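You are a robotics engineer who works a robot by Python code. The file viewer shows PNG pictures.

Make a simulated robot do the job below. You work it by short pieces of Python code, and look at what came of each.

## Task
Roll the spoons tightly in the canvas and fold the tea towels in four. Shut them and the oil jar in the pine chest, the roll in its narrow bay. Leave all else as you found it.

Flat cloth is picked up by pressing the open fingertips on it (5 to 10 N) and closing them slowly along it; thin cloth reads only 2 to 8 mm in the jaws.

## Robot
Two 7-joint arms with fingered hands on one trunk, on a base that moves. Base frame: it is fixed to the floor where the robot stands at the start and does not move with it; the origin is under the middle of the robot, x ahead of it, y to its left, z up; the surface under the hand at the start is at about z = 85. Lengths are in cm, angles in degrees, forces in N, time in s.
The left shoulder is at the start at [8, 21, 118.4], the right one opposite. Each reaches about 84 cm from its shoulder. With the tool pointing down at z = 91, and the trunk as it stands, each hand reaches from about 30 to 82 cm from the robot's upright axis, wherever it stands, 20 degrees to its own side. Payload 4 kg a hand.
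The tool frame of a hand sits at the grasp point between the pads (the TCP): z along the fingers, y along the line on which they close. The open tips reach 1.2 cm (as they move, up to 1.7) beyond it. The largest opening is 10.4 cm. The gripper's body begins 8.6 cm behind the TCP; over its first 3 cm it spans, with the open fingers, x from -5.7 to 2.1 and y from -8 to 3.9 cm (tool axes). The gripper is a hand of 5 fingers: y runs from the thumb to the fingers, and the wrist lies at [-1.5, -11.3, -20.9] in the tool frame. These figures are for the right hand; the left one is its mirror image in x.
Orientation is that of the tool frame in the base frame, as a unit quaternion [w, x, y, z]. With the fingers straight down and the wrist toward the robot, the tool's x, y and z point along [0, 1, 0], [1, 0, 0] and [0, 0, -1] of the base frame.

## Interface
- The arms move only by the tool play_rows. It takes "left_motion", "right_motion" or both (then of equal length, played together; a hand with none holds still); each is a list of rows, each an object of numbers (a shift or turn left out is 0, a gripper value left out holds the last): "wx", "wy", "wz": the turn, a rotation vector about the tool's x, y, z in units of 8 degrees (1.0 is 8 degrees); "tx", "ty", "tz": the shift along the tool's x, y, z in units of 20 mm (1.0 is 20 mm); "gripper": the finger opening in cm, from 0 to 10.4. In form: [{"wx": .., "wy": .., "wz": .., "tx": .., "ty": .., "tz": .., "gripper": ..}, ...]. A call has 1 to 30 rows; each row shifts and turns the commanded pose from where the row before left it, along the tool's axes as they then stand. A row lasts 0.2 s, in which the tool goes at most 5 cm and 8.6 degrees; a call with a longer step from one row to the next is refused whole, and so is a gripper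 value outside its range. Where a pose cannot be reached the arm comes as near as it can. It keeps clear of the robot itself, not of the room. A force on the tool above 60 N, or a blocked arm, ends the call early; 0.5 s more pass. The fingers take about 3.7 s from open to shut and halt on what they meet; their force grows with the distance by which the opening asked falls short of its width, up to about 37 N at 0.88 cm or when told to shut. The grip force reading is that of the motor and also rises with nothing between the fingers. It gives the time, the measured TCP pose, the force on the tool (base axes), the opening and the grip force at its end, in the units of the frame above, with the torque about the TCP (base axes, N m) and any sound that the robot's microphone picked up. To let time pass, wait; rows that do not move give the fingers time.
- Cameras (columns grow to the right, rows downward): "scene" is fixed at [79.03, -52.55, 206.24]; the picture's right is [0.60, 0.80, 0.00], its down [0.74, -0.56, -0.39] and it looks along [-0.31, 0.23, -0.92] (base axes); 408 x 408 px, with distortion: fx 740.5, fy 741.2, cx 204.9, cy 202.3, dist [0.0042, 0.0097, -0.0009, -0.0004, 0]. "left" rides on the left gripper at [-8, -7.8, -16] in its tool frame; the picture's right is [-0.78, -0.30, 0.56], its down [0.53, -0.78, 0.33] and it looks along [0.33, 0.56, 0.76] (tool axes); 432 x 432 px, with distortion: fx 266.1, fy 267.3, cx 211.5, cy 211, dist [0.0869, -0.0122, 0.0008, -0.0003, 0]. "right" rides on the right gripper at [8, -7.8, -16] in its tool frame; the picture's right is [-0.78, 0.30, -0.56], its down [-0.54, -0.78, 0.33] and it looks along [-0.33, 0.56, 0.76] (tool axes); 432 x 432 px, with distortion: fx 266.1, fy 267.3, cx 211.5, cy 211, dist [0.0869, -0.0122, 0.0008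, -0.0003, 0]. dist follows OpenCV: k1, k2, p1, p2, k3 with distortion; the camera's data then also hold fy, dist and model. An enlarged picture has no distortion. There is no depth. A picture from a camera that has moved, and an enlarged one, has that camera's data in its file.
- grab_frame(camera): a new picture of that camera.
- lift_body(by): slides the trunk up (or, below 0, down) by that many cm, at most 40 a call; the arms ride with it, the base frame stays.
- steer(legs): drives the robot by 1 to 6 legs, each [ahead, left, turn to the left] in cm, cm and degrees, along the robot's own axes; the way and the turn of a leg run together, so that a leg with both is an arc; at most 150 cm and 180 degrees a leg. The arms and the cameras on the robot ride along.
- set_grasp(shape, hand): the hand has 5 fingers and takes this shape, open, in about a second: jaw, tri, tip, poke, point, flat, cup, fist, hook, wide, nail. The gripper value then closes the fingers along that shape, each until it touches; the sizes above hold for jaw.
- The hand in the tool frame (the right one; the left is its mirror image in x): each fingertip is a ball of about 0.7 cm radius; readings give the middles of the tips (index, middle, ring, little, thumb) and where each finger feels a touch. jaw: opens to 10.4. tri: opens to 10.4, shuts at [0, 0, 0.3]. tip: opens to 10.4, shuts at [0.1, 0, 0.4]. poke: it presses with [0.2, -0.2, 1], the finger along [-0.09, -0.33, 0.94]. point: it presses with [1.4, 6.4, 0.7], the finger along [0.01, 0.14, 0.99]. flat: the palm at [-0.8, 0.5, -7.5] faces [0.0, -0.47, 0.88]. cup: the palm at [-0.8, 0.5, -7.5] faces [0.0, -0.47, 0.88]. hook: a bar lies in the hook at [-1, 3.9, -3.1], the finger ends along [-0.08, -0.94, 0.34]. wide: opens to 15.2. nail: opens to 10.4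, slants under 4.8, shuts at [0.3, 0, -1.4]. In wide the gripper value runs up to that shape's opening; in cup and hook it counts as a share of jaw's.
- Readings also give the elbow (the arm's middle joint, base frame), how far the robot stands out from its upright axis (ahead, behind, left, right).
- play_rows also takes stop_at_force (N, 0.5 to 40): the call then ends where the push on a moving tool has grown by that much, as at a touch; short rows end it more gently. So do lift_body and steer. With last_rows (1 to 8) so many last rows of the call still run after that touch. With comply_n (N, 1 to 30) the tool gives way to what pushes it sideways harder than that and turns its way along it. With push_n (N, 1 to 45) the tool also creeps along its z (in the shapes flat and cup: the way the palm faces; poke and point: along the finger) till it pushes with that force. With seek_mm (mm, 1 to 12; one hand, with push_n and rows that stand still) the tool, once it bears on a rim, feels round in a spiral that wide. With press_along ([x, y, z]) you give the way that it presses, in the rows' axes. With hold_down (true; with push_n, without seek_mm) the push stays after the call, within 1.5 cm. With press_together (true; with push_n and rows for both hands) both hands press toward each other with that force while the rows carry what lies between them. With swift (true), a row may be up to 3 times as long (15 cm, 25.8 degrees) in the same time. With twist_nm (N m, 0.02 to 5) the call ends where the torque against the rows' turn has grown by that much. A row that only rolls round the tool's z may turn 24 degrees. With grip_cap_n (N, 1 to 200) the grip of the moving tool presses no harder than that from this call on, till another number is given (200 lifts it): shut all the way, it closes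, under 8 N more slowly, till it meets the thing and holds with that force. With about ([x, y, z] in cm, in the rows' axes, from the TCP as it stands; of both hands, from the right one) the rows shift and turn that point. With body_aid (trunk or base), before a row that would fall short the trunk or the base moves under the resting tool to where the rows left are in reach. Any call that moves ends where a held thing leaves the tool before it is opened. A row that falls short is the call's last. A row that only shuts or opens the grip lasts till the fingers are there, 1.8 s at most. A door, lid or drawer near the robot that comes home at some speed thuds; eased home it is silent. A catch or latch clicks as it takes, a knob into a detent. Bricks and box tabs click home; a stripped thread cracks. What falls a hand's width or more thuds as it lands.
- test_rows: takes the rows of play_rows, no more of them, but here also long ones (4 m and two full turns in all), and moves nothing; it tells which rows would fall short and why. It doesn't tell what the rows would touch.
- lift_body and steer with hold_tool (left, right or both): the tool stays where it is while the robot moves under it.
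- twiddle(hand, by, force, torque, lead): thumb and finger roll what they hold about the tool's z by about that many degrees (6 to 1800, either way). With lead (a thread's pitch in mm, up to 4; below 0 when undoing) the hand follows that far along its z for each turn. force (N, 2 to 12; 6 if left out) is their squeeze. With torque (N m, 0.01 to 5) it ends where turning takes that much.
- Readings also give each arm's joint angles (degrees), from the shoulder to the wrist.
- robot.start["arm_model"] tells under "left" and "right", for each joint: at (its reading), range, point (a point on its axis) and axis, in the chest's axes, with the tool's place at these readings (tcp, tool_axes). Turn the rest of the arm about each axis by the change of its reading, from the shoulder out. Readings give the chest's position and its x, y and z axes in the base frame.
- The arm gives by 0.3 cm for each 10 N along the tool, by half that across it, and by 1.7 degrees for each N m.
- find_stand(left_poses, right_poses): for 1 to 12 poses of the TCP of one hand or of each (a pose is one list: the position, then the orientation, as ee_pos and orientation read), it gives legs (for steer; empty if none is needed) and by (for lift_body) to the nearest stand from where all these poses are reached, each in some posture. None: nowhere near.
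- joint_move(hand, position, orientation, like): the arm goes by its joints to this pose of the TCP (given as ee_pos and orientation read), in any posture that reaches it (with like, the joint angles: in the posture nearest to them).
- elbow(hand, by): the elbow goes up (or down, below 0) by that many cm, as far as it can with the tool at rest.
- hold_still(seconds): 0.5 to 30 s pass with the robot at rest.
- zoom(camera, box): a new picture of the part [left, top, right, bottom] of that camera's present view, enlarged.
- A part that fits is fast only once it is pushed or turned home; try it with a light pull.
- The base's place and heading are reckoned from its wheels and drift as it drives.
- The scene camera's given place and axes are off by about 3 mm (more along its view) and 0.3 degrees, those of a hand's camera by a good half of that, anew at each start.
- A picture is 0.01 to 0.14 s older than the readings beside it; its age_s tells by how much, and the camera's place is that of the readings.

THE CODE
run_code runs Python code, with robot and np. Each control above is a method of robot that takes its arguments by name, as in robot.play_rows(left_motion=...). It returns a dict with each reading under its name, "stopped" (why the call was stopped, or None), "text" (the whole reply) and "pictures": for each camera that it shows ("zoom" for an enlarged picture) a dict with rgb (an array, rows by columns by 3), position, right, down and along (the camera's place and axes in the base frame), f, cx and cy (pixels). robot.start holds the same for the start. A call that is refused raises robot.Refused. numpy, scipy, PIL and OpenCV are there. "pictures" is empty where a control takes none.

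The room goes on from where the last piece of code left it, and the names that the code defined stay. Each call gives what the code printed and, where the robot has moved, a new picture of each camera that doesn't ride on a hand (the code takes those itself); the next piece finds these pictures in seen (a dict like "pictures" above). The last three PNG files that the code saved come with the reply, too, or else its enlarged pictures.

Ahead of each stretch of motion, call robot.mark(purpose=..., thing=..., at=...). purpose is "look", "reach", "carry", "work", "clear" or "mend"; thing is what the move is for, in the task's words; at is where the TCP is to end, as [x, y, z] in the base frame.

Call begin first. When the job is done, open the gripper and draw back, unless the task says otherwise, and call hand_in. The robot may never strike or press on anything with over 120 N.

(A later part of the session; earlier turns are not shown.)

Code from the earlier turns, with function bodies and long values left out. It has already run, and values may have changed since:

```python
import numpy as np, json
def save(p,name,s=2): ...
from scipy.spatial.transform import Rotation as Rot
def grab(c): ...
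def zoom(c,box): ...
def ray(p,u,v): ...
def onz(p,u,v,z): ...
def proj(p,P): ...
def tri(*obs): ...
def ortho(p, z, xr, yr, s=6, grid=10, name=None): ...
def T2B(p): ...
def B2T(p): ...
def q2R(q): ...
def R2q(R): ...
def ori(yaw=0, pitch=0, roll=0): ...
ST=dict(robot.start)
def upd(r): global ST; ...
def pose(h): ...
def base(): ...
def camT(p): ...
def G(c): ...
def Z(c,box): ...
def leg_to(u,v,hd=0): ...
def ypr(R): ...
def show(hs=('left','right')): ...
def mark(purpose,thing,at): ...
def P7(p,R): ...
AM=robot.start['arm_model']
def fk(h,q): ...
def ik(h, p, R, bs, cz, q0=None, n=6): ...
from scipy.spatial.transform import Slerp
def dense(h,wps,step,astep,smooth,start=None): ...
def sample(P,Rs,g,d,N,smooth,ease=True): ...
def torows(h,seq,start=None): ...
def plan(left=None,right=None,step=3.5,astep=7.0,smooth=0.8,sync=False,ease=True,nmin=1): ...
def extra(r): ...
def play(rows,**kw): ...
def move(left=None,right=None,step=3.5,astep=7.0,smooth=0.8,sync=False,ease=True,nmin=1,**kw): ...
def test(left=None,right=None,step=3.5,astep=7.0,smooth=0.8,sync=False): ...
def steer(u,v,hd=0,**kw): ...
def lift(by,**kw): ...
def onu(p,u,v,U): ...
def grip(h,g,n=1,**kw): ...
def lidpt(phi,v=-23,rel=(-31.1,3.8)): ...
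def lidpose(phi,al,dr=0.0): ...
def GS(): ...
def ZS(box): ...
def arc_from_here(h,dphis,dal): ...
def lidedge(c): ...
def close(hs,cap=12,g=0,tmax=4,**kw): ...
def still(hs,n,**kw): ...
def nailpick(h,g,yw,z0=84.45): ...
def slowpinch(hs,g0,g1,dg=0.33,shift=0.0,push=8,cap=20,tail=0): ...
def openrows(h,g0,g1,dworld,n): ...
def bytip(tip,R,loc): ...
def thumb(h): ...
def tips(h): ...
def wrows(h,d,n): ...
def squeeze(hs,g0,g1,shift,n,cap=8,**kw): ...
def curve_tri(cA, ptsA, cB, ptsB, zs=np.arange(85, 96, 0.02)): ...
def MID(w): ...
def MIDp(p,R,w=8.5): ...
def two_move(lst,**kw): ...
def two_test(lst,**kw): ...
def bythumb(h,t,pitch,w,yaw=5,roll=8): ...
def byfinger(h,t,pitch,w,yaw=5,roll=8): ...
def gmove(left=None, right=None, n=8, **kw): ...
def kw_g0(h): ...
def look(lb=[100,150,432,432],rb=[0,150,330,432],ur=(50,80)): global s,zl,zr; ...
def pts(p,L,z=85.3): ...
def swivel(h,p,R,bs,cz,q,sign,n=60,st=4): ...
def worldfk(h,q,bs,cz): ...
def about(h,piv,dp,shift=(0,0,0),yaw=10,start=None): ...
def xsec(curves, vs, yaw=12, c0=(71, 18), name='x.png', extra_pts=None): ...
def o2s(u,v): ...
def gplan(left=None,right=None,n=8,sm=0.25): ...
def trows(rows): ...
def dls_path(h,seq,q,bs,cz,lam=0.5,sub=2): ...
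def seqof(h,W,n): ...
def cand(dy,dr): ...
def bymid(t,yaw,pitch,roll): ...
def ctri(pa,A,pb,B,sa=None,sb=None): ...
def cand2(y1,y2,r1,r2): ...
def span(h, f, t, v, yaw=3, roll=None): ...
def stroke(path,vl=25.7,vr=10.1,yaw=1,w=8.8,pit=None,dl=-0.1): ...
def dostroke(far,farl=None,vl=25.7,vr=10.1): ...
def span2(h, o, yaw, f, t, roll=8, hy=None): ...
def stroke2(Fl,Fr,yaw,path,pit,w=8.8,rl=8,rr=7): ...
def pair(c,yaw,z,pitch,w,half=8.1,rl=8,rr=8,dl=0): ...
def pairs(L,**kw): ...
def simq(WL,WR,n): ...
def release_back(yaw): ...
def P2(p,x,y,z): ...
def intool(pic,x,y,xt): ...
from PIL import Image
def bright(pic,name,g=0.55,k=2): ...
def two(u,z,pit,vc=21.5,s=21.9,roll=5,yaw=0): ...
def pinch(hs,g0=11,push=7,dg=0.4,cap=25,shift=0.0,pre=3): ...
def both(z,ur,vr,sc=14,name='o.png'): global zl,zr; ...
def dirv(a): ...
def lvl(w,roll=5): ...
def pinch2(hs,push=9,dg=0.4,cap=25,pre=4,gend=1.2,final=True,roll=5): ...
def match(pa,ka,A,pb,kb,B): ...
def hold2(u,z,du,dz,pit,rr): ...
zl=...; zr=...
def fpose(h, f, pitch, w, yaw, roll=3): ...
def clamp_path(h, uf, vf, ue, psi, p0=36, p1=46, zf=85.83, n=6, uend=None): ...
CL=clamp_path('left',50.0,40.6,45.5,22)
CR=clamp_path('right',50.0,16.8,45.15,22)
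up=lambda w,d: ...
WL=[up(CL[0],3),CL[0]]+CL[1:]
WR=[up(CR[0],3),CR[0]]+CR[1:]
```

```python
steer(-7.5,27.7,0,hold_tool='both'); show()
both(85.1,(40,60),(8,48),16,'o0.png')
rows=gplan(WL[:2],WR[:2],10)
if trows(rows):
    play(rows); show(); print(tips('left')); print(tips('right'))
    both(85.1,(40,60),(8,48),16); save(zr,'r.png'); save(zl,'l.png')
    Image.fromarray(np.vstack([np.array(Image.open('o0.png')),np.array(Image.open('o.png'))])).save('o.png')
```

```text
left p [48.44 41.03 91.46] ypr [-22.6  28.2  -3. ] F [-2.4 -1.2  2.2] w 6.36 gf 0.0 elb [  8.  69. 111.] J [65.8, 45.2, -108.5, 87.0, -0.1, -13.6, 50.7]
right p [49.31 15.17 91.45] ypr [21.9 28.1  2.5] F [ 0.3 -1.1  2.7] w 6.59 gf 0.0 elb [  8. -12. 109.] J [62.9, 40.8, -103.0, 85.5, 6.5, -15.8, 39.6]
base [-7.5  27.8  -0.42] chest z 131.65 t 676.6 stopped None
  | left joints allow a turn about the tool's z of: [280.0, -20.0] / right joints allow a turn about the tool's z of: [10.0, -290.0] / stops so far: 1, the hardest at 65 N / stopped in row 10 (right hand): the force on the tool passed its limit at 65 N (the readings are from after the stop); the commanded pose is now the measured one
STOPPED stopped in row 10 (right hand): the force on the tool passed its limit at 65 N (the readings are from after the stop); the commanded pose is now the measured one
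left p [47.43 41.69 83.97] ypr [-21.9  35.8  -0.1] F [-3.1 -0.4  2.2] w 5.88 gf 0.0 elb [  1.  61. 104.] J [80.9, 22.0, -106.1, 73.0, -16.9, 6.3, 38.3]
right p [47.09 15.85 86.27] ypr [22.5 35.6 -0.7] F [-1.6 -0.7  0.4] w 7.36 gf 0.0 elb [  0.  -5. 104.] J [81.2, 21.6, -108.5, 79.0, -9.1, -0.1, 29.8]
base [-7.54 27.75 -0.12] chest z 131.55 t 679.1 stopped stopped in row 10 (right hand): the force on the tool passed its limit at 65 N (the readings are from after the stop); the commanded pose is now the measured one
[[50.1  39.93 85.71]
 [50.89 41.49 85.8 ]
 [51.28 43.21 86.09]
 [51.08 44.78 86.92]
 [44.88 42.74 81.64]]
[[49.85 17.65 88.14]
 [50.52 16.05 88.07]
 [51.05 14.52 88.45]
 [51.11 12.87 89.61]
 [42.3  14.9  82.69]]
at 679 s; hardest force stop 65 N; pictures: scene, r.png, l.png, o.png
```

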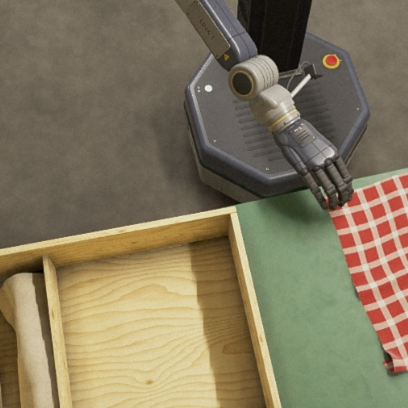

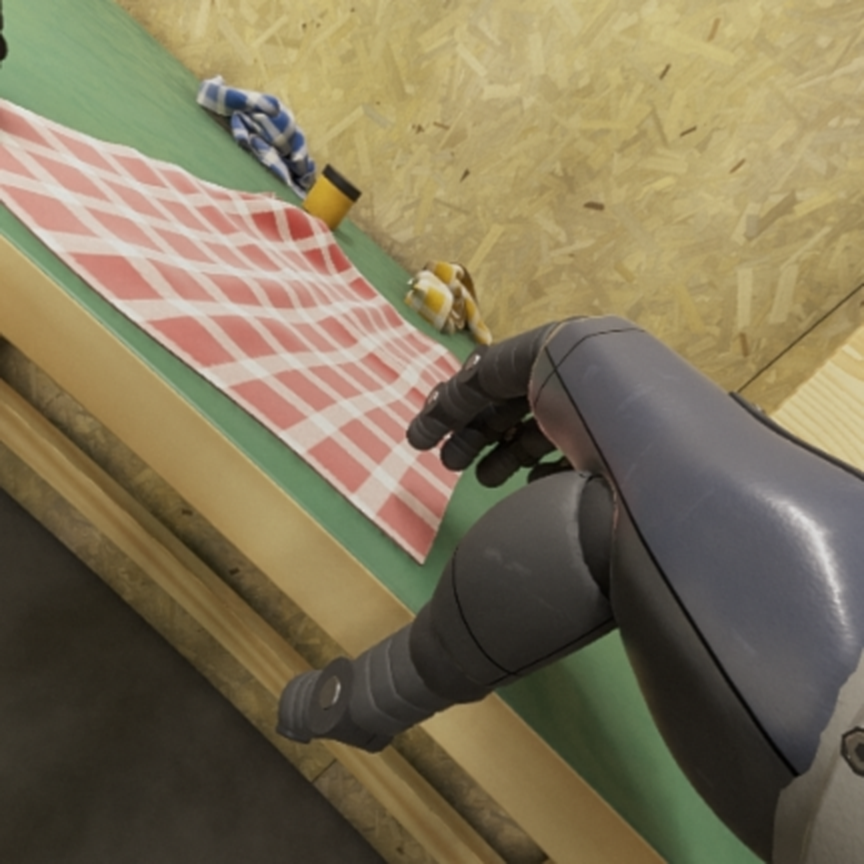

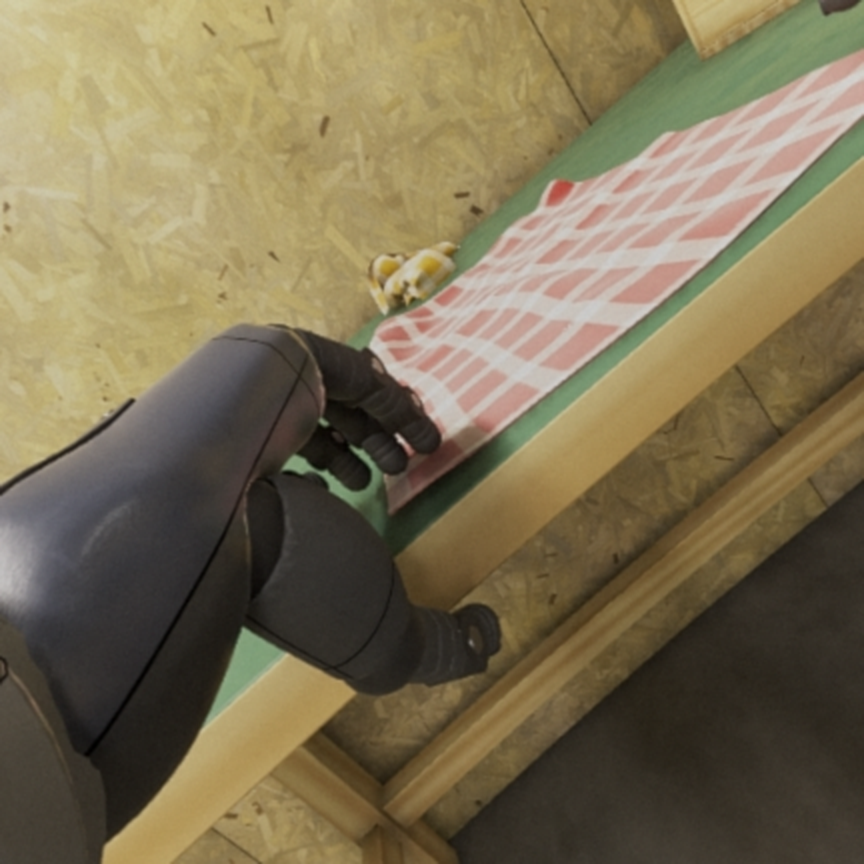

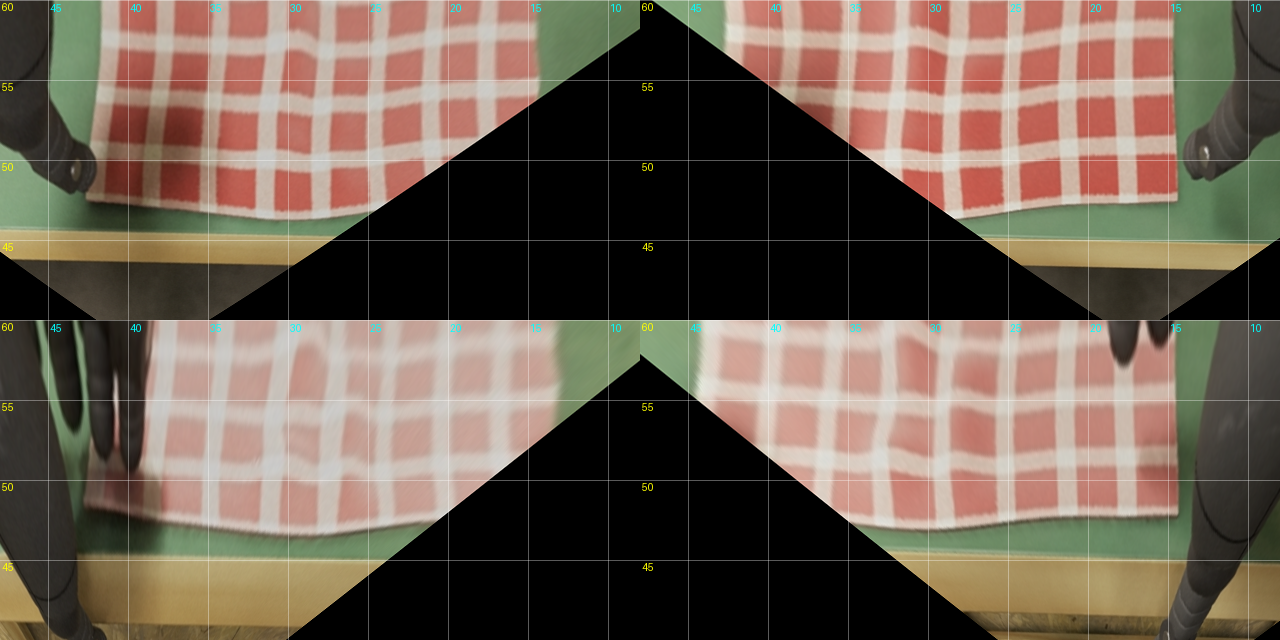

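```python
def clamp_path(h,uf,vf,ue,psi,p0=36,p1=48,zf=85.7,n=6,uend=None,gap=1.5):
    sg=-1 if h=='left' else 1; W=[]
    uend=ue+0.1 if uend is None else uend
    for k in range(n+1):
        t=k/n; u=uf+(uend-uf)*t; pit=p0+(p1-p0)*t; ut=ue-gap+0.25*t
        w=max(0.6,(u-ut)/(np.cos(np.radians(pit))*np.cos(np.radians(psi)))-1.4)
        W.append(fpose(h,(u,vf,zf),pit,round(w,2),sg*psi,0))
    return W
CL=clamp_path('left',50.4,40.7,45.45,22); CR=clamp_path('right',50.1,16.8,45.15,22)
print([w[2] for w in CL],[w[2] for w in CR])
mark('mend','red tea towel',CR[0][0])
pl,Rl=pose('left')
rows=gplan([CL[0]],[CR[0]],6)
if trows(rows):
    play(rows,stop_at_force=7); show(); print(tips('left')); print(tips('right'))
    zr=G('right'); zl=G('left'); save(zr,'r.png'); save(zl,'l.png')
```

```text
[np.float64(7.2), np.float64(6.26), np.float64(5.29), np.float64(4.26), np.float64(3.17), np.float64(2.02), np.float64(0.78)] [np.float64(7.2), np.float64(6.26), np.float64(5.29), np.float64(4.26), np.float64(3.17), np.float64(2.02), np.float64(0.78)]
  | left joints allow a turn about the tool's z of: [280.0, -10.0] / right joints allow a turn about the tool's z of: [10.0, -290.0] / stops so far: 1, the hardest at 65 N
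left p [46.41 41.72 83.64] ypr [-22.1  36.   -0. ] F [-1.6 -0.1  3.3] w 7.06 gf 0.0 elb [  0.  60. 104.] J [83.6, 21.2, -108.1, 72.4, -17.3, 7.5, 37.4]
right p [46.1  15.48 83.82] ypr [21.9 36.5 -0. ] F [-1.1 -1.   0.7] w 7.39 gf 0.1 elb [ -0.  -4. 104.] J [83.1, 18.7, -108.5, 73.0, -10.0, 6.4, 28.1]
base [-7.59 27.77 -0.22] chest z 131.65 t 681.1 stopped None
[[49.55 39.76 85.89]
 [50.29 41.42 85.84]
 [50.7  42.94 86.09]
 [50.65 44.64 87.35]
 [43.33 42.92 80.84]]
[[49.35 17.44 86.01]
 [49.92 15.82 86.07]
 [50.39 14.27 86.46]
 [50.4  12.6  87.64]
 [42.91 14.2  80.89]]
at 681 s; pictures: scene, r.png, l.png
```

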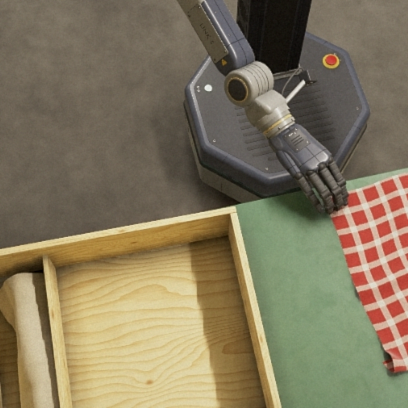

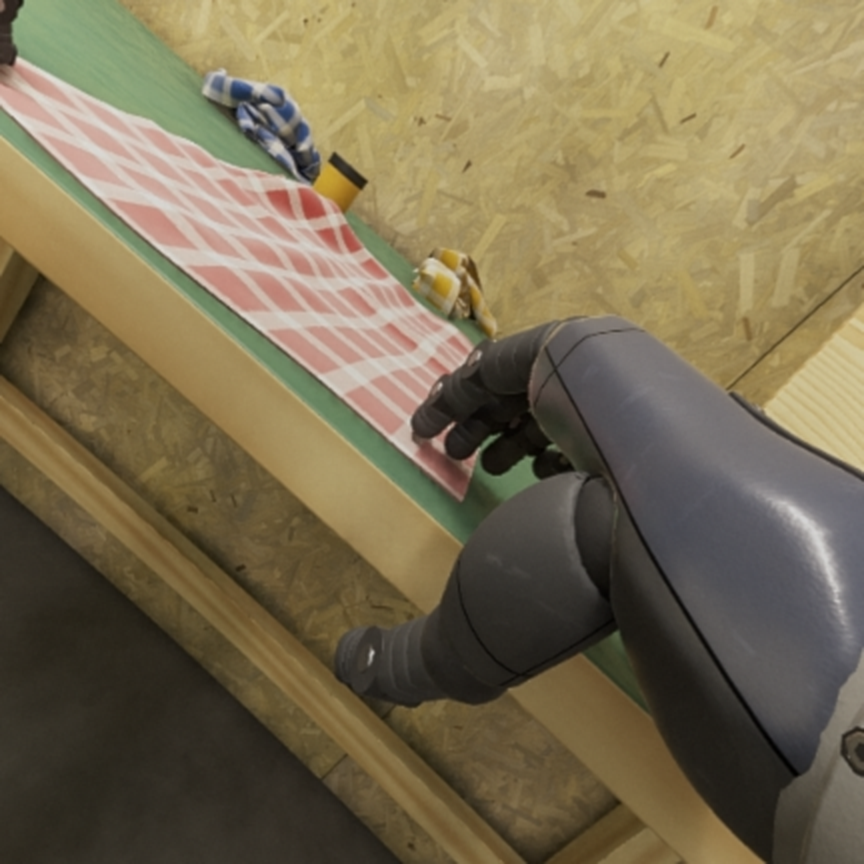

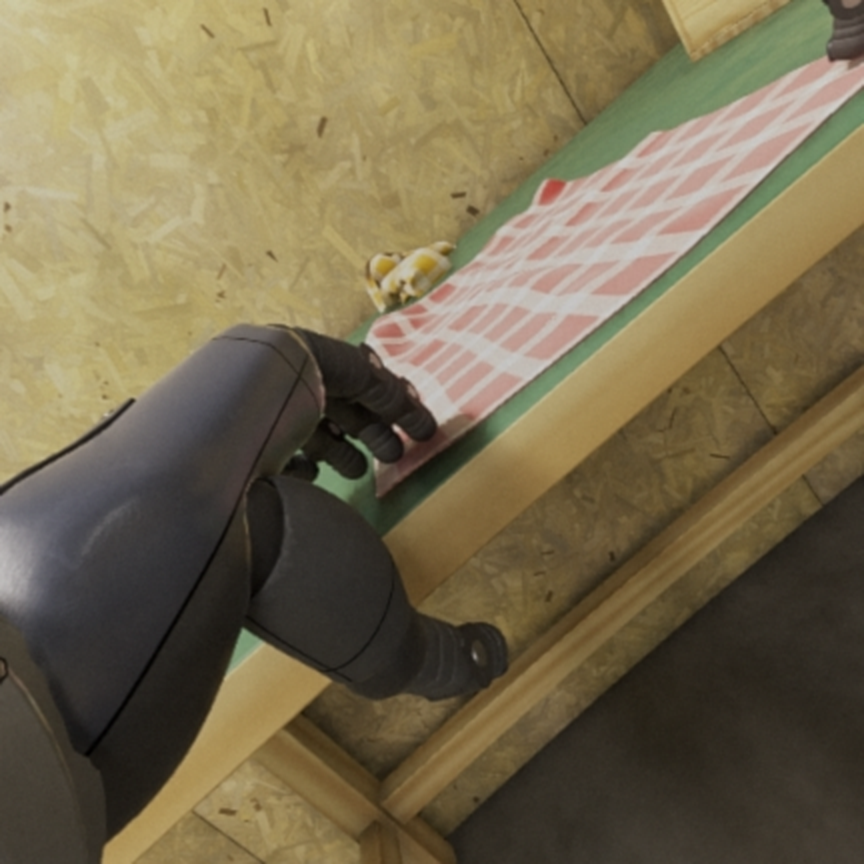

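```python
PA=lambda p:[0,float(-np.sin(np.radians(p))),float(np.cos(np.radians(p)))]
still(['left','right'],5,push_n=4,press_along=PA(36)); show(); print(tips('left')[:2],tips('right')[:2])
def rel_path(h,C):
    d=pose(h)[0]-C[0][0]; d=np.array([0,d[1]*0,d[2]])
    return [(w[0]+d,w[1],w[2]) for w in C[1:]]
fl=tips('left')[:2].mean(0); fr=tips('right')[:2].mean(0)
CL=clamp_path('left',fl[0],fl[1],45.45,22,zf=85.7); CR=clamp_path('right',fr[0],fr[1],45.15,22,zf=85.7)
WL=rel_path('left',CL); WR=rel_path('right',CR)
mark('work','red tea towel',WR[-1][0])
rows=gplan(WL[:4],WR[:4],12)
if trows(rows):
    play(rows,push_n=4,press_along=PA(40),grip_cap_n=25); show(); print(tips('left')); print(tips('right'))
    zr=Z('right',[110,150,310,350]); zl=Z('left',[122,150,322,350]); save(zr,'r.png'); save(zl,'l.png')
```

```text
| left joints allow a turn about the tool's z of: [280.0, -10.0] / right joints allow a turn about the tool's z of: [10.0, -280.0] / stops so far: 1, the hardest at 65 N
left p [46.39 41.76 83.59] ypr [-22.1  36.   -0. ] F [-1.7 -0.4  3.8] w 7.1 gf 0.0 elb [  0.  60. 104.] J [83.4, 21.2, -107.9, 72.2, -17.3, 7.7, 37.4]
right p [46.08 15.47 83.44] ypr [22.  36.8 -0. ] F [-0.6 -0.5  3.8] w 7.43 gf 0.1 elb [ -0.  -4. 103.] J [82.8, 18.2, -107.8, 71.7, -10.2, 7.8, 27.7]
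base [-7.59 27.77 -0.22] chest z 131.66 t 682.6 stopped None
[[49.61 39.87 85.73]
 [50.27 41.46 85.79]] [[49.42 17.41 85.75]
 [50.03 15.87 85.71]]
  | left joints allow a turn about the tool's z of: [270.0, -10.0] / right joints allow a turn about the tool's z of: [10.0, -280.0] / stops so far: 1, the hardest at 65 N
left p [45.23 41.1  84.36] ypr [-22.3  44.1   0.6] F [-1.2 -1.   4.6] w 3.14 gf 0.0 elb [ -3.  57. 103.] J [99.7, 14.9, -116.4, 70.1, -17.8, 19.9, 29.0]
right p [44.95 16.13 84.19] ypr [22.  43.9  0.1] F [ 0.5 -1.1  4.1] w 4.05 gf 0.1 elb [ -2.  -1. 103.] J [96.9, 14.2, -117.4, 70.1, -9.9, 18.2, 21.8]
base [-7.59 27.77 -0.22] chest z 131.66 t 685.5 stopped None
[[46.86 39.69 85.72]
 [47.48 41.32 85.8 ]
 [47.65 43.12 85.81]
 [47.68 44.73 86.9 ]
 [44.12 41.51 82.96]]
[[47.52 17.83 86.56]
 [47.41 15.96 85.76]
 [47.92 14.31 86.04]
 [47.74 12.66 87.16]
 [43.92 15.71 82.82]]
at 686 s; pictures: scene, r.png, l.png
```

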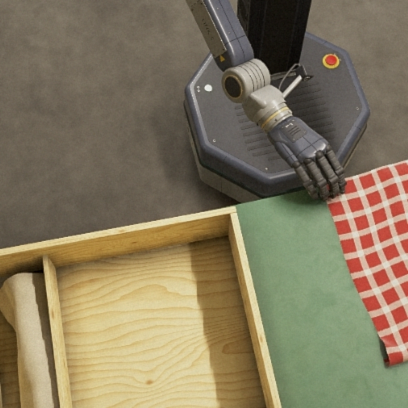

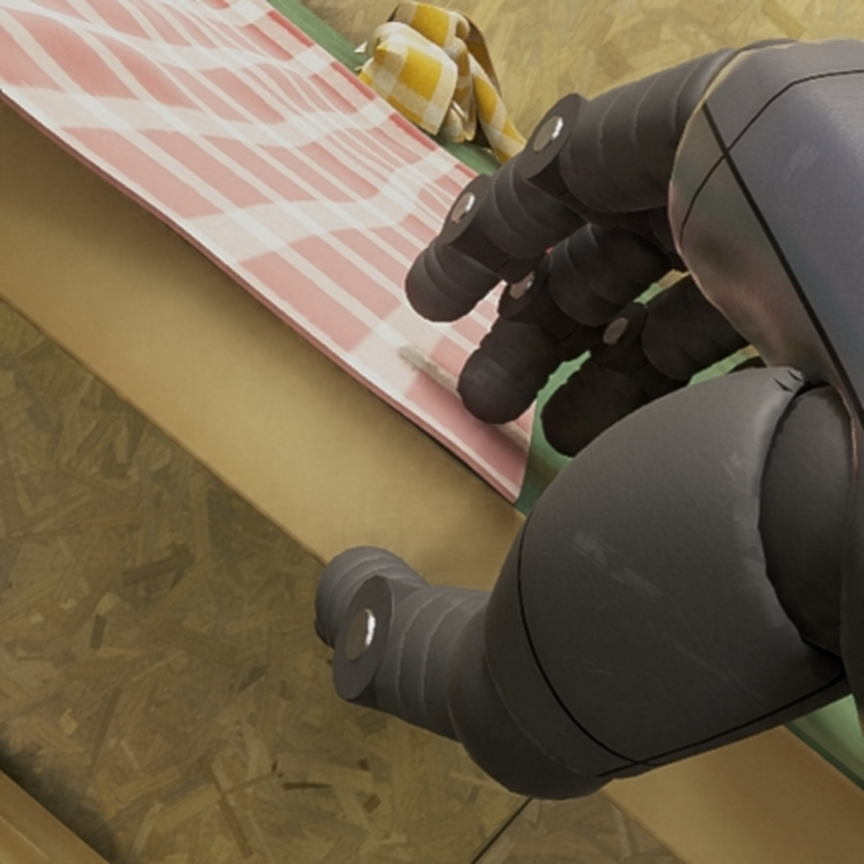

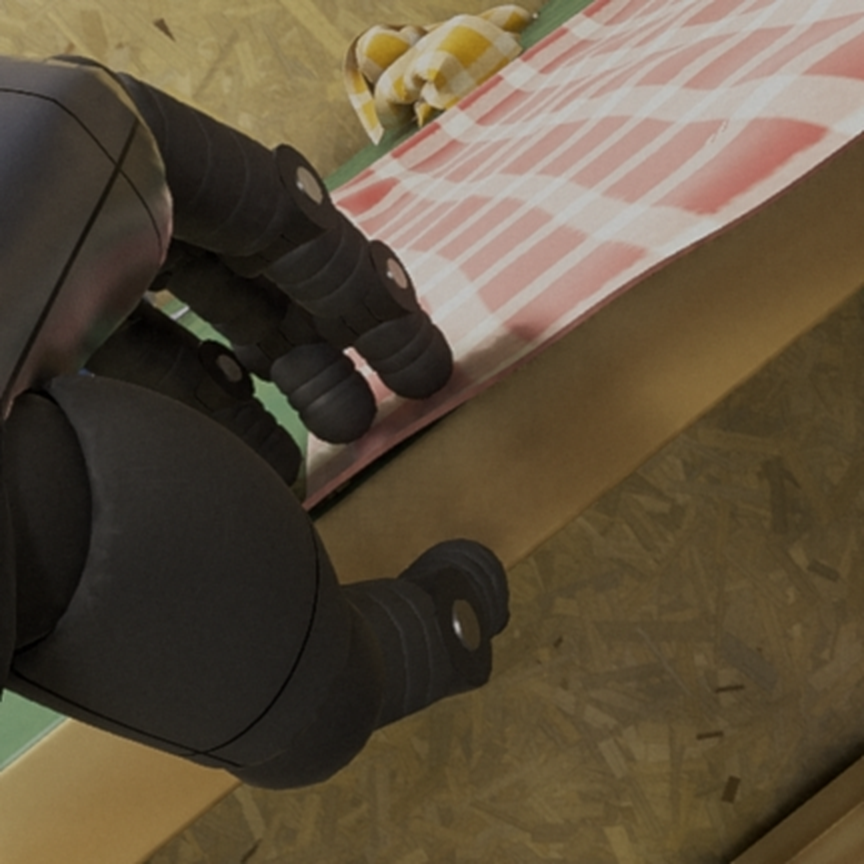

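```python
def rest_path(h,C,k):
    d=pose(h)[0]-C[k][0]; d=np.array([0,0,d[2]])
    return [(w[0]+d,w[1],w[2]) for w in C[k+1:]]
WL=rest_path('left',CL,4); WR=rest_path('right',CR,4)
WL[0]=WL[0][:2]+(2.6,); WR[0]=WR[0][:2]+(2.8,); WL[1]=WL[1][:2]+(1.8,); WR[1]=WR[1][:2]+(1.8,)
rows=gplan(WL,WR,6)
if trows(rows):
    play(rows); show(); print(tips('left')); print(tips('right'))
    a=Z('right',[110,150,310,350]); b=Z('left',[122,150,322,350])
    close(['left','right'],25,0,0); show(); print(tips('left')); print(tips('right'))
    zr=Z('right',[110,150,310,350]); zl=Z('left',[122,150,322,350])
    Image.fromarray(np.vstack([np.hstack([b['rgb'],a['rgb']]),np.hstack([zl['rgb'],zr['rgb']])])).resize((1200,1200)).save('o.png')
```

```text
| left joints allow a turn about the tool's z of: [270.0, -10.0] / right joints allow a turn about the tool's z of: [10.0, -270.0] / stops so far: 1, the hardest at 65 N
left p [44.52 40.82 84.97] ypr [-21.8  48.1  -0.2] F [-1.4 -0.3  1.6] w 1.97 gf 0.1 elb [ -3.  58. 103.] J [100.5, 16.9, -120.8, 69.1, -3.4, 25.1, 17.6]
right p [44.19 16.53 84.87] ypr [22.1 47.9 -0. ] F [-0.1 -1.9  1.9] w 1.78 gf 12.7 elb [ -3.  -2. 103.] J [98.3, 15.9, -122.5, 69.4, 4.0, 23.8, 9.9]
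base [-7.59 27.77 -0.22] chest z 131.66 t 687.5 stopped None
[[45.36 39.79 85.76]
 [46.15 41.39 86.04]
 [46.54 42.95 86.09]
 [46.19 44.7  86.88]
 [43.97 41.   84.4 ]]
[[45.21 17.58 85.76]
 [45.87 16.1  85.93]
 [46.17 14.4  85.96]
 [46.01 12.61 86.96]
 [43.5  16.29 83.86]]
  | left_touch: [-, -, [3.11, -0.03, 0.84], -, -] / right_touch: [-, -, [-3.16, 0.41, 0.77], -, -] / left joints allow a turn about the tool's z of: [270.0, -10.0] / right joints allow a turn about the tool's z of: [10.0, -270.0] / stops so far: 1, the hardest at 65 N
left p [44.53 40.68 85.49] ypr [-22.3  48.8   0. ] F [-1.  -0.7  9.5] w 0.0 gf 5.1 elb [ -3.  58. 103.] J [100.5, 16.9, -120.8, 69.6, -3.5, 25.4, 17.5]
right p [44.19 16.55 85.19] ypr [22.3 48.3 -0.1] F [ 2.4 -2.3  6.9] w 0.64 gf 10.1 elb [ -3.  -2. 103.] J [98.0, 16.0, -122.2, 69.6, 3.8, 24.0, 10.1]
base [-7.59 27.76 -0.22] chest z 131.67 t 689.8 stopped None
[[45.03 39.72 85.69]
 [45.94 41.23 85.76]
 [45.82 43.24 85.67]
 [45.47 44.94 86.46]
 [44.46 40.68 84.81]]
[[44.91 17.56 85.82]
 [45.65 15.99 85.79]
 [45.63 14.04 85.59]
 [45.6  12.45 86.7 ]
 [44.19 16.57 85.53]]
at 690 s; pictures: scene, o.png
```

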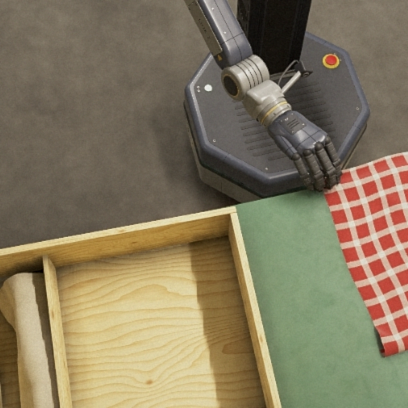

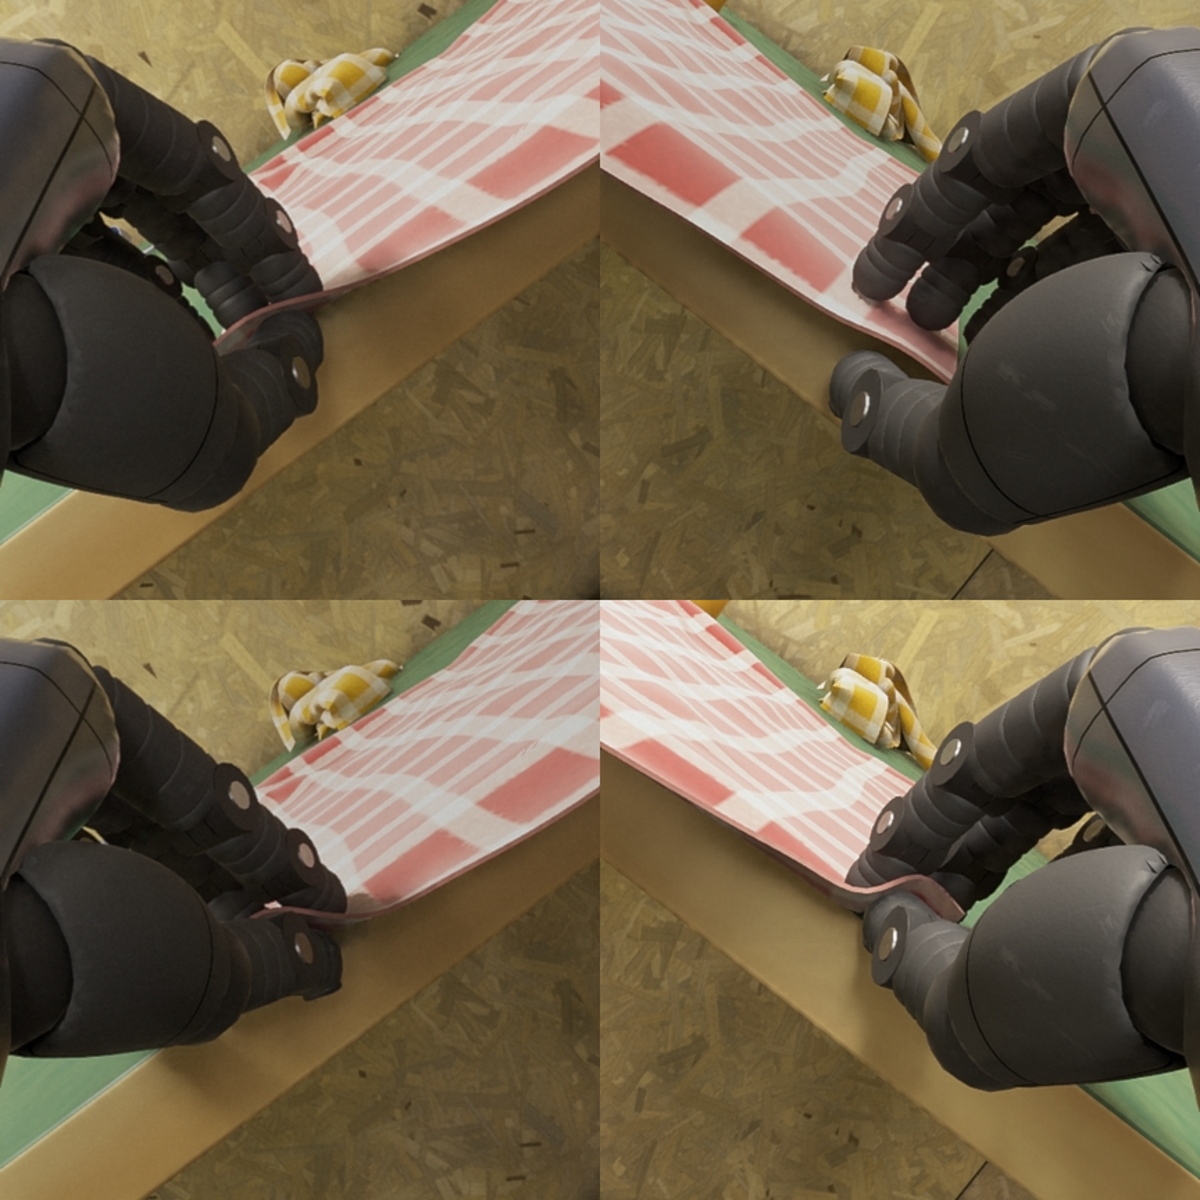

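```python
pl,Rl=pose('left'); pr,Rr=pose('right')
gmove([(pl+[0,0,0.9],Rl,0),(pl+[0.3,0,3],Rl,0)],[(pr+[0,0,0.9],Rr,0),(pr+[0.5,0,3.2],Rr,0)],8,grip_cap_n=25); show(); print(tips('left')); print(tips('right'))
zr=Z('right',[110,150,310,350]); zl=Z('left',[122,150,322,350])
Image.fromarray(np.hstack([zl['rgb'],zr['rgb']])).resize((1400,700)).save('o.png')
```

```text
| left joints allow a turn about the tool's z of: [270.0, -10.0] / right joints allow a turn about the tool's z of: [10.0, -280.0] / stops so far: 1, the hardest at 65 N
left p [44.93 40.78 87.98] ypr [-21.8  48.1  -0.2] F [-2.5 -0.6  1.4] w 0.0 gf 23.5 elb [ -3.  60. 104.] J [97.4, 21.5, -122.0, 76.2, 8.8, 19.8, 10.4]
right p [44.76 16.51 88.02] ypr [22.1 47.8 -0. ] F [-0.9 -1.3  0. ] w 0.11 gf 24.9 elb [ -2.  -4. 104.] J [95.2, 20.1, -122.6, 76.7, 16.1, 18.3, 2.1]
base [-7.59 27.77 -0.22] chest z 131.7 t 692.7 stopped None
[[45.36 39.78 88.08]
 [45.83 41.5  87.95]
 [45.59 43.37 87.93]
 [45.85 45.04 88.94]
 [45.18 40.85 87.72]]
[[45.28 17.41 88.31]
 [45.87 15.76 88.33]
 [45.97 14.02 88.32]
 [45.91 12.35 89.17]
 [44.72 16.47 87.86]]
at 693 s; pictures: scene, o.png
```

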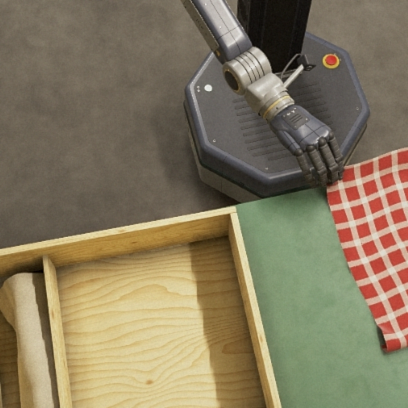

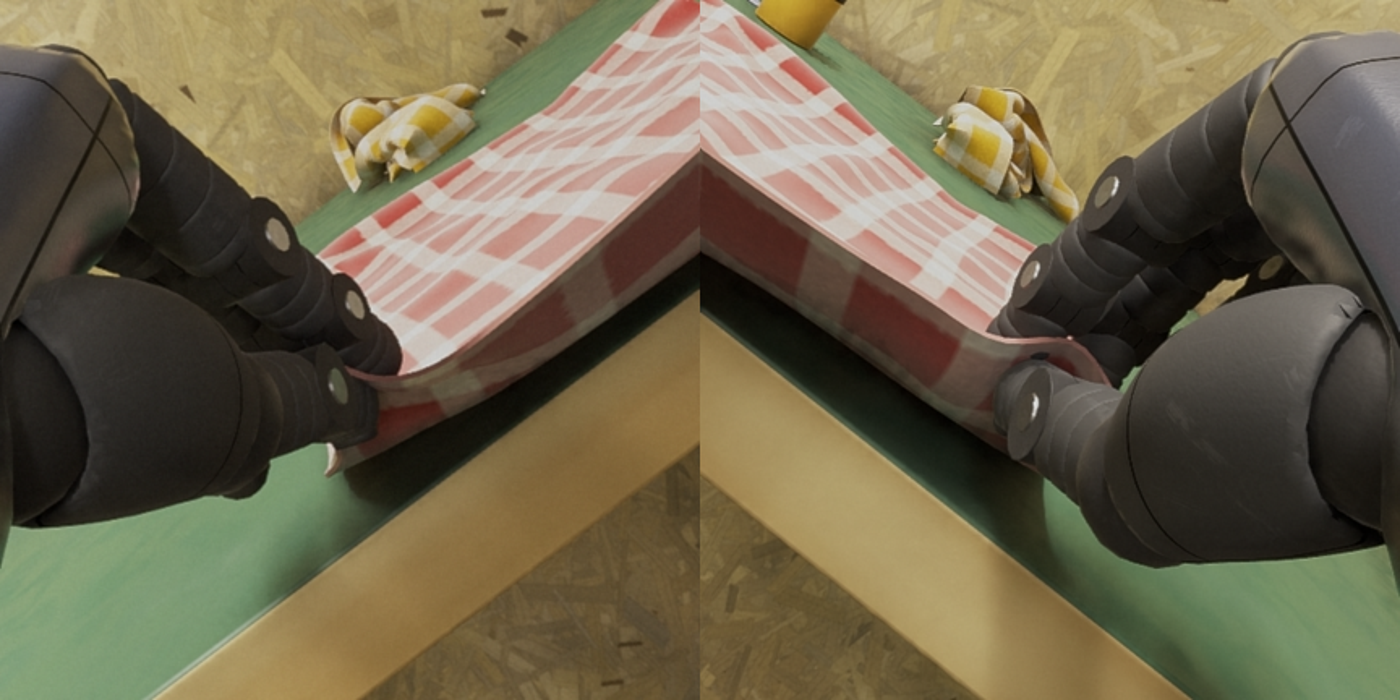

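```python
def Rz(a): return Rot.from_euler('z',a,degrees=True).as_matrix()
def rebase(W,bfrom,bto):
    Q=Rz(bto[2]-bfrom[2]); a=np.array([bfrom[0],bfrom[1],0.]); b=np.array([bto[0],bto[1],0.])
    return [(b+Q@(w[0]-a),Q@w[1])+tuple(w[2:]) for w in W]
def side(v,z,pit,un=46.2,s=24.4,yl=-85,yr=-58):
    return (np.array([un+s,v,z]),ori(yl,pit,-6)),(np.array([un,v,z]),ori(yr,pit,6))
PF=[(5,119.5,8),(5.5,116.8,8),(11,112,8),(19,105,6),(26,100,2),(20,98.5,-5),(15,95,-12),(11.5,90.5,-18),(9.8,87,-20)]
FL=[side(*x)[0] for x in PF]; FR=[side(*x)[1] for x in PF]
b0=base()
for B in [(12,47,-40),(14,52,-45),(10,44,-35)]:
    L=rebase(FL,B,b0); Rr_=rebase(FR,B,b0)
    pl,Rl=pose('left'); pr,Rr=pose('right')
    L0=[(pl+[6,0,13],ori(-25,28,-3)),((pl+[9,-1,26]+L[0][0])/2,ori(-33,14,-5))]; R0=[(pr+[6,0,13],ori(15,28,3)),((pr+[7,1,26]+Rr_[0][0])/2,ori(-2,14,5))]
    print(B,L[0][0].round(1),Rr_[0][0].round(1))
    WL=L0+L; WR=R0+Rr_
    simq([w+(0,) for w in WL],[w+(0,) for w in WR],33)
    rows=plan(WL,WR,step=5,astep=8.5,sync=True); print(len(rows['left_motion']),trows(rows))
```

```text
(12, 47, -40) [ 64.3  33.  119.5] [ 45.6  17.4 119.5]
left
[[ 59.  55. -97.  93.  31. -23.  29.]
 [ 33.  93. -90.  69.  96. -40.   2.]
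 [ 11.  94. -81.  28. 111. -62. -31.]
 [ 13.  92. -81.  32. 110. -59. -31.]
 [ 26.  86. -84.  49. 108. -54. -29.]
 [ 40.  79. -88.  62. 105. -50. -31.]
 [ 50.  75. -92.  68. 103. -51. -35.]
 [ 33.  77. -93.  53. 103. -54. -30.]
 [ 14.  76. -92.  28. 105. -58. -35.]
 [  1.  72. -91.  11. 106. -59. -39.]
 [-16.  70. -78. -17. 107. -61. -54.]]
right
[[  47.   24.  -66.   97.   16.  -41.   10.]
 [  22.   53.  -47.  105.   17.  -93.   40.]
 [  13.   60.  -44.  104.   13. -114.   55.]
 [  14.   56.  -47.  106.   10. -111.   56.]
 [  11.   48.  -54.  109.    2. -111.   64.]
 [   3.   39.  -63.  107.   -6. -110.   76.]
 [  -7.   35.  -64.  101.   -8. -109.   86.]
 [   5.   33.  -61.  100.   -0. -102.   75.]
 [  13.   32.  -57.   93.    8.  -95.   66.]
 [  16.   33.  -55.   83.   14.  -87.   60.]
 [  17.   33.  -55.   75.   15.  -81.   57.]]
TEST left hand would fall short: row 19, 20 (row 19: joint 4 at its end (1 is at the shoulder); short by 3.1 cm and 3.0 degrees; no clear posture reaches the last pose from here; it does with the base 10.0 cm ahead and 0.0 to the left; it does with the tool turned by [-12.0, -27.0, -5.0] degrees about the base axes; with body_aid the robot looks for a place from which the rows are in reach)
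left fingertips at the last pose, as now bent (base frame): [[70.1, 8.3, 86.5], [71.7, 9.1, 86.3], [73.2, 10.2, 87.1], [75.0, 10.1, 87.7], [70.8, 9.2, 86.8]]
right fingertips at the last pose, as now bent (base frame): [[48.3, 2.2, 86.4], [47.0, 1.0, 86.4], [45.7, 0.0, 86.7], [44.9, -1.6, 87.5], [47.3, 2.3, 86.9]]
20 False
(14, 52, -45) [ 65.7  34.3 119.5] [ 48.4  17.1 119.5]
left
[[ 59.  55. -97.  93.  31. -23.  29.]
 [ 33.  94. -91.  66.  99. -40.  -1.]
 [ 11.  95. -83.  26. 111. -59. -28.]
 [ 13.  92. -83.  30. 110. -57. -28.]
 [ 26.  87. -86.  49. 107. -51. -23.]
 [ 41.  80. -91.  64. 104. -46. -24.]
 [ 51.  77. -96.  71. 102. -46. -27.]
 [ 34.  78. -96.  54. 102. -50. -24.]
 [ 14.  76. -94.  27. 105. -56. -31.]
 [-18.  73. -84. -26. 113. -64. -54.]
 [ 17.  66. -97.  43.  93. -49. -16.]]
right
[[  47.   24.  -66.   97.   16.  -41.   10.]
 [  21.   54.  -47.  102.   17.  -91.   40.]
 [  15.   62.  -43.   99.   17. -107.   50.]
 [  16.   57.  -45.  101.   14. -104.   51.]
 [  14.   49.  -53.  107.    7. -104.   58.]
 [   8.   38.  -62.  108.   -4. -104.   68.]
 [  -0.   33.  -65.  103.   -7. -104.   78.]
 [   9.   34.  -61.   99.    3.  -98.   68.]
 [  15.   35.  -57.   90.   11.  -91.   59.]
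 [  16.   37.  -54.   77.   18.  -83.   53.]
 [  16.   37.  -53.   69.   20.  -77.   50.]]
TEST left hand would fall short: row 19, 20 (row 19: joint 4 at its end (1 is at the shoulder); short by 3.6 cm and 3.0 degrees; no clear posture reaches the last pose from here; it does with the base 10.0 cm ahead and 0.0 to the left and the trunk moved by -15.0; with body_aid the robot looks for a place from which the rows are in reach)
left fingertips at the last pose, as now bent (base frame): [[71.6, 8.7, 86.4], [73.1, 9.7, 86.3], [74.5, 10.9, 87.0], [76.3, 11.0, 87.6], [72.1, 9.7, 86.8]]
right fingertips at the last pose, as now bent (base frame): [[50.3, 0.8, 86.4], [49.1, -0.6, 86.4], [47.9, -1.6, 86.8], [47.3, -3.3, 87.6], [49.3, 0.7, 87.0]]
20 False
(10, 44, -35) [ 64.4  30.3 119.5] [ 44.4  16.4 119.5]
left
[[ 59.  55. -97.  93.  31. -23.  29.]
 [ 31.  93. -89.  68.  93. -41.   4.]
 [  4.  95. -78.  18. 112. -65. -39.]
 [  6.  92. -78.  23. 111. -63. -39.]
 [ 20.  85. -80.  42. 109. -57. -36.]
 [ 34.  77. -84.  55. 106. -55. -38.]
 [ 44.  73. -88.  61. 104. -55. -41.]
 [ 27.  76. -89.  46. 103. -57. -38.]
 [  6.  75. -88.  17. 106. -62. -44.]
 [ -9.  72. -84.  -4. 104. -62. -50.]
 [ 12.  64. -82.  41.  82. -55. -23.]]
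right
[[  47.   24.  -66.   97.   16.  -41.   10.]
 [  23.   53.  -47.  106.   17.  -94.   40.]
 [  13.   60.  -44.  106.   10. -118.   58.]
 [  14.   56.  -47.  108.    7. -116.   60.]
 [  10.   48.  -55.  110.    0. -115.   68.]
 [   1.   40.  -62.  106.   -7. -114.   80.]
 [ -10.   37.  -63.   98.   -8. -112.   90.]
 [   3.   34.  -60.   99.   -1. -105.   80.]
 [  12.   31.  -57.   94.    5.  -97.   71.]
 [  17.   31.  -55.   85.   11.  -89.   64.]
 [  18.   30.  -54.   78.   13.  -83.   61.]]
TEST left hand would fall short: row 20, 21 (row 20: joint 4 at its end (1 is at the shoulder); short by 4.8 cm and 4.0 degrees; no clear posture reaches the last pose from here; it does with the base 10.0 cm ahead and 0.0 to the left and the trunk moved by -15.0; with body_aid the robot looks for a place from which the rows are in reach)
left fingertips at the last pose, as now bent (base frame): [[69.5, 6.0, 86.4], [71.2, 6.7, 86.3], [72.7, 7.7, 87.0], [74.6, 7.4, 87.6], [70.2, 6.8, 86.8]]
right fingertips at the last pose, as now bent (base frame): [[47.2, 1.8, 86.4], [45.8, 0.7, 86.3], [44.5, -0.2, 86.7], [43.6, -1.7, 87.5], [46.2, 1.9, 86.9]]
21 False
at 693 s; pictures: scene
```

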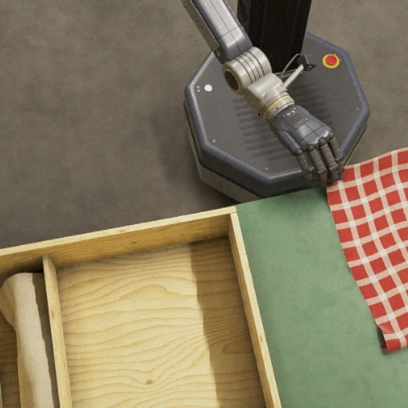

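```python
def margin(h,Q):
    rg=np.array(AM[h]['range'],float); rg[3,0]=25
    return float(np.min(np.minimum(Q-rg[:,0],rg[:,1]-Q)))
def seq_from(p0,R0,W,n):
    P=np.array([p0]+[w[0] for w in W]); s=np.arange(len(P)); sl=Slerp(s,Rot.from_matrix(np.array([R0]+[w[1] for w in W])))
    return [(np.array([np.interp(x,s,P[:,k]) for k in range(3)]),sl(x).as_matrix()) for x in np.linspace(0,s[-1],n+1)[1:]]
PF=[(5,119.5,20),(5.5,116.8,20),(11,112,18),(19,105,15),(26,100,12),(20,98.5,4),(15,95,-4),(11.5,90.5,-10),(9.8,87,-12)]
res=[]
cz=ST['chest position'][2]
for B in [(u,v,hd) for u in (14,19,24) for v in (36,43,50) for hd in (-45,-58)]:
  for yl,yr in ((-75,-55),):
    FL=[side(*x,yl=yl,yr=yr)[0] for x in PF]; FR=[side(*x,yl=yl,yr=yr)[1] for x in PF]
    L=rebase(FL,B,b0); Rr_=rebase(FR,B,b0)
    L0=[(pl+[6,0,13],ori(-25,30,-3))]; R0=[(pr+[6,0,13],ori(15,30,3))]
    m=[]
    for h,W in (('left',L0+L),('right',R0+Rr_)):
        Q=dls_path(h,seqof(h,W,20),ST[h+'_joint angles'],b0,cz); m.append(round(margin(h,Q[2:])))
    res.append((min(m),m,B))
for r_ in sorted(res,reverse=True)[:8]: print(r_)
```

```text
(17, [20, 17], (19, 50, -58))
(15, [16, 15], (24, 50, -58))
(9, [9, 12], (14, 43, -58))
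(8, [14, 8], (24, 50, -45))
(7, [7, 19], (14, 50, -58))
(5, [5, 7], (19, 43, -58))
(4, [9, 4], (14, 43, -45))
(3, [3, 3], (24, 43, -58))
at 693 s; pictures: none, as the robot has not moved
```

```python
B=(19,50,-58)
PF[0]=(5,120.3,20)
FL=[side(*x,yl=-75,yr=-55)[0] for x in PF]; FR=[side(*x,yl=-75,yr=-55)[1] for x in PF]
L=rebase(FL,B,b0); Rr_=rebase(FR,B,b0); print(L[0][0].round(1),Rr_[0][0].round(1))
mid=lambda a,b,f,z:np.r_[(a*(1-f)+b*f)[:2],z]
WL=[(pl+[4,0,12],ori(-23,34,-3)),(mid(pl+[6,0,0],L[0][0],0.55,111),ori(-20,24,-5)),L[0]]
WR=[(pr+[4,0,12],ori(17,34,3)),(mid(pr+[6,0,0],Rr_[0][0],0.55,111),ori(8,24,5)),Rr_[0]]
for a_,b_ in zip(WL,WR): print(np.linalg.norm(a_[0]-b_[0]).round(2))
rows=plan(WL,WR,step=2.6,astep=6,sync=True); print(len(rows['left_motion']))
mark('work','red tea towel',FR[0][0])
if trows(rows):
    play(rows); show()
    zr=G('right'); zl=G('left'); save(zr,'r.png'); save(zl,'l.png')
```

```text
[ 58.   47.4 120.3] [ 45.   26.8 120.3]
24.27
23.42
24.4
15
  | left joints allow a turn about the tool's z of: [100.0, -160.0] / right joints allow a turn about the tool's z of: [140.0, -220.0] / stops so far: 1, the hardest at 65 N
left p [ 58.01  47.52 120.3 ] ypr [-17.1  20.1  -6.2] F [-2.6 -3.   1.2] w 0.0 gf 24.7 elb [ 18.  73. 130.] J [51.7, 87.6, -78.5, 83.6, 75.8, -44.3, 19.0]
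right p [ 44.89  26.93 120.34] ypr [ 2.9 20.3  5.9] F [2.4 0.4 1.5] w 0.1 gf 25.2 elb [ 24.   2. 114.] J [7.9, 56.7, -49.1, 110.2, 9.3, -99.4, 49.0]
base [-7.59 27.77 -0.22] chest z 131.71 t 696.4 stopped None
at 697 s; pictures: scene, r.png, l.png
```

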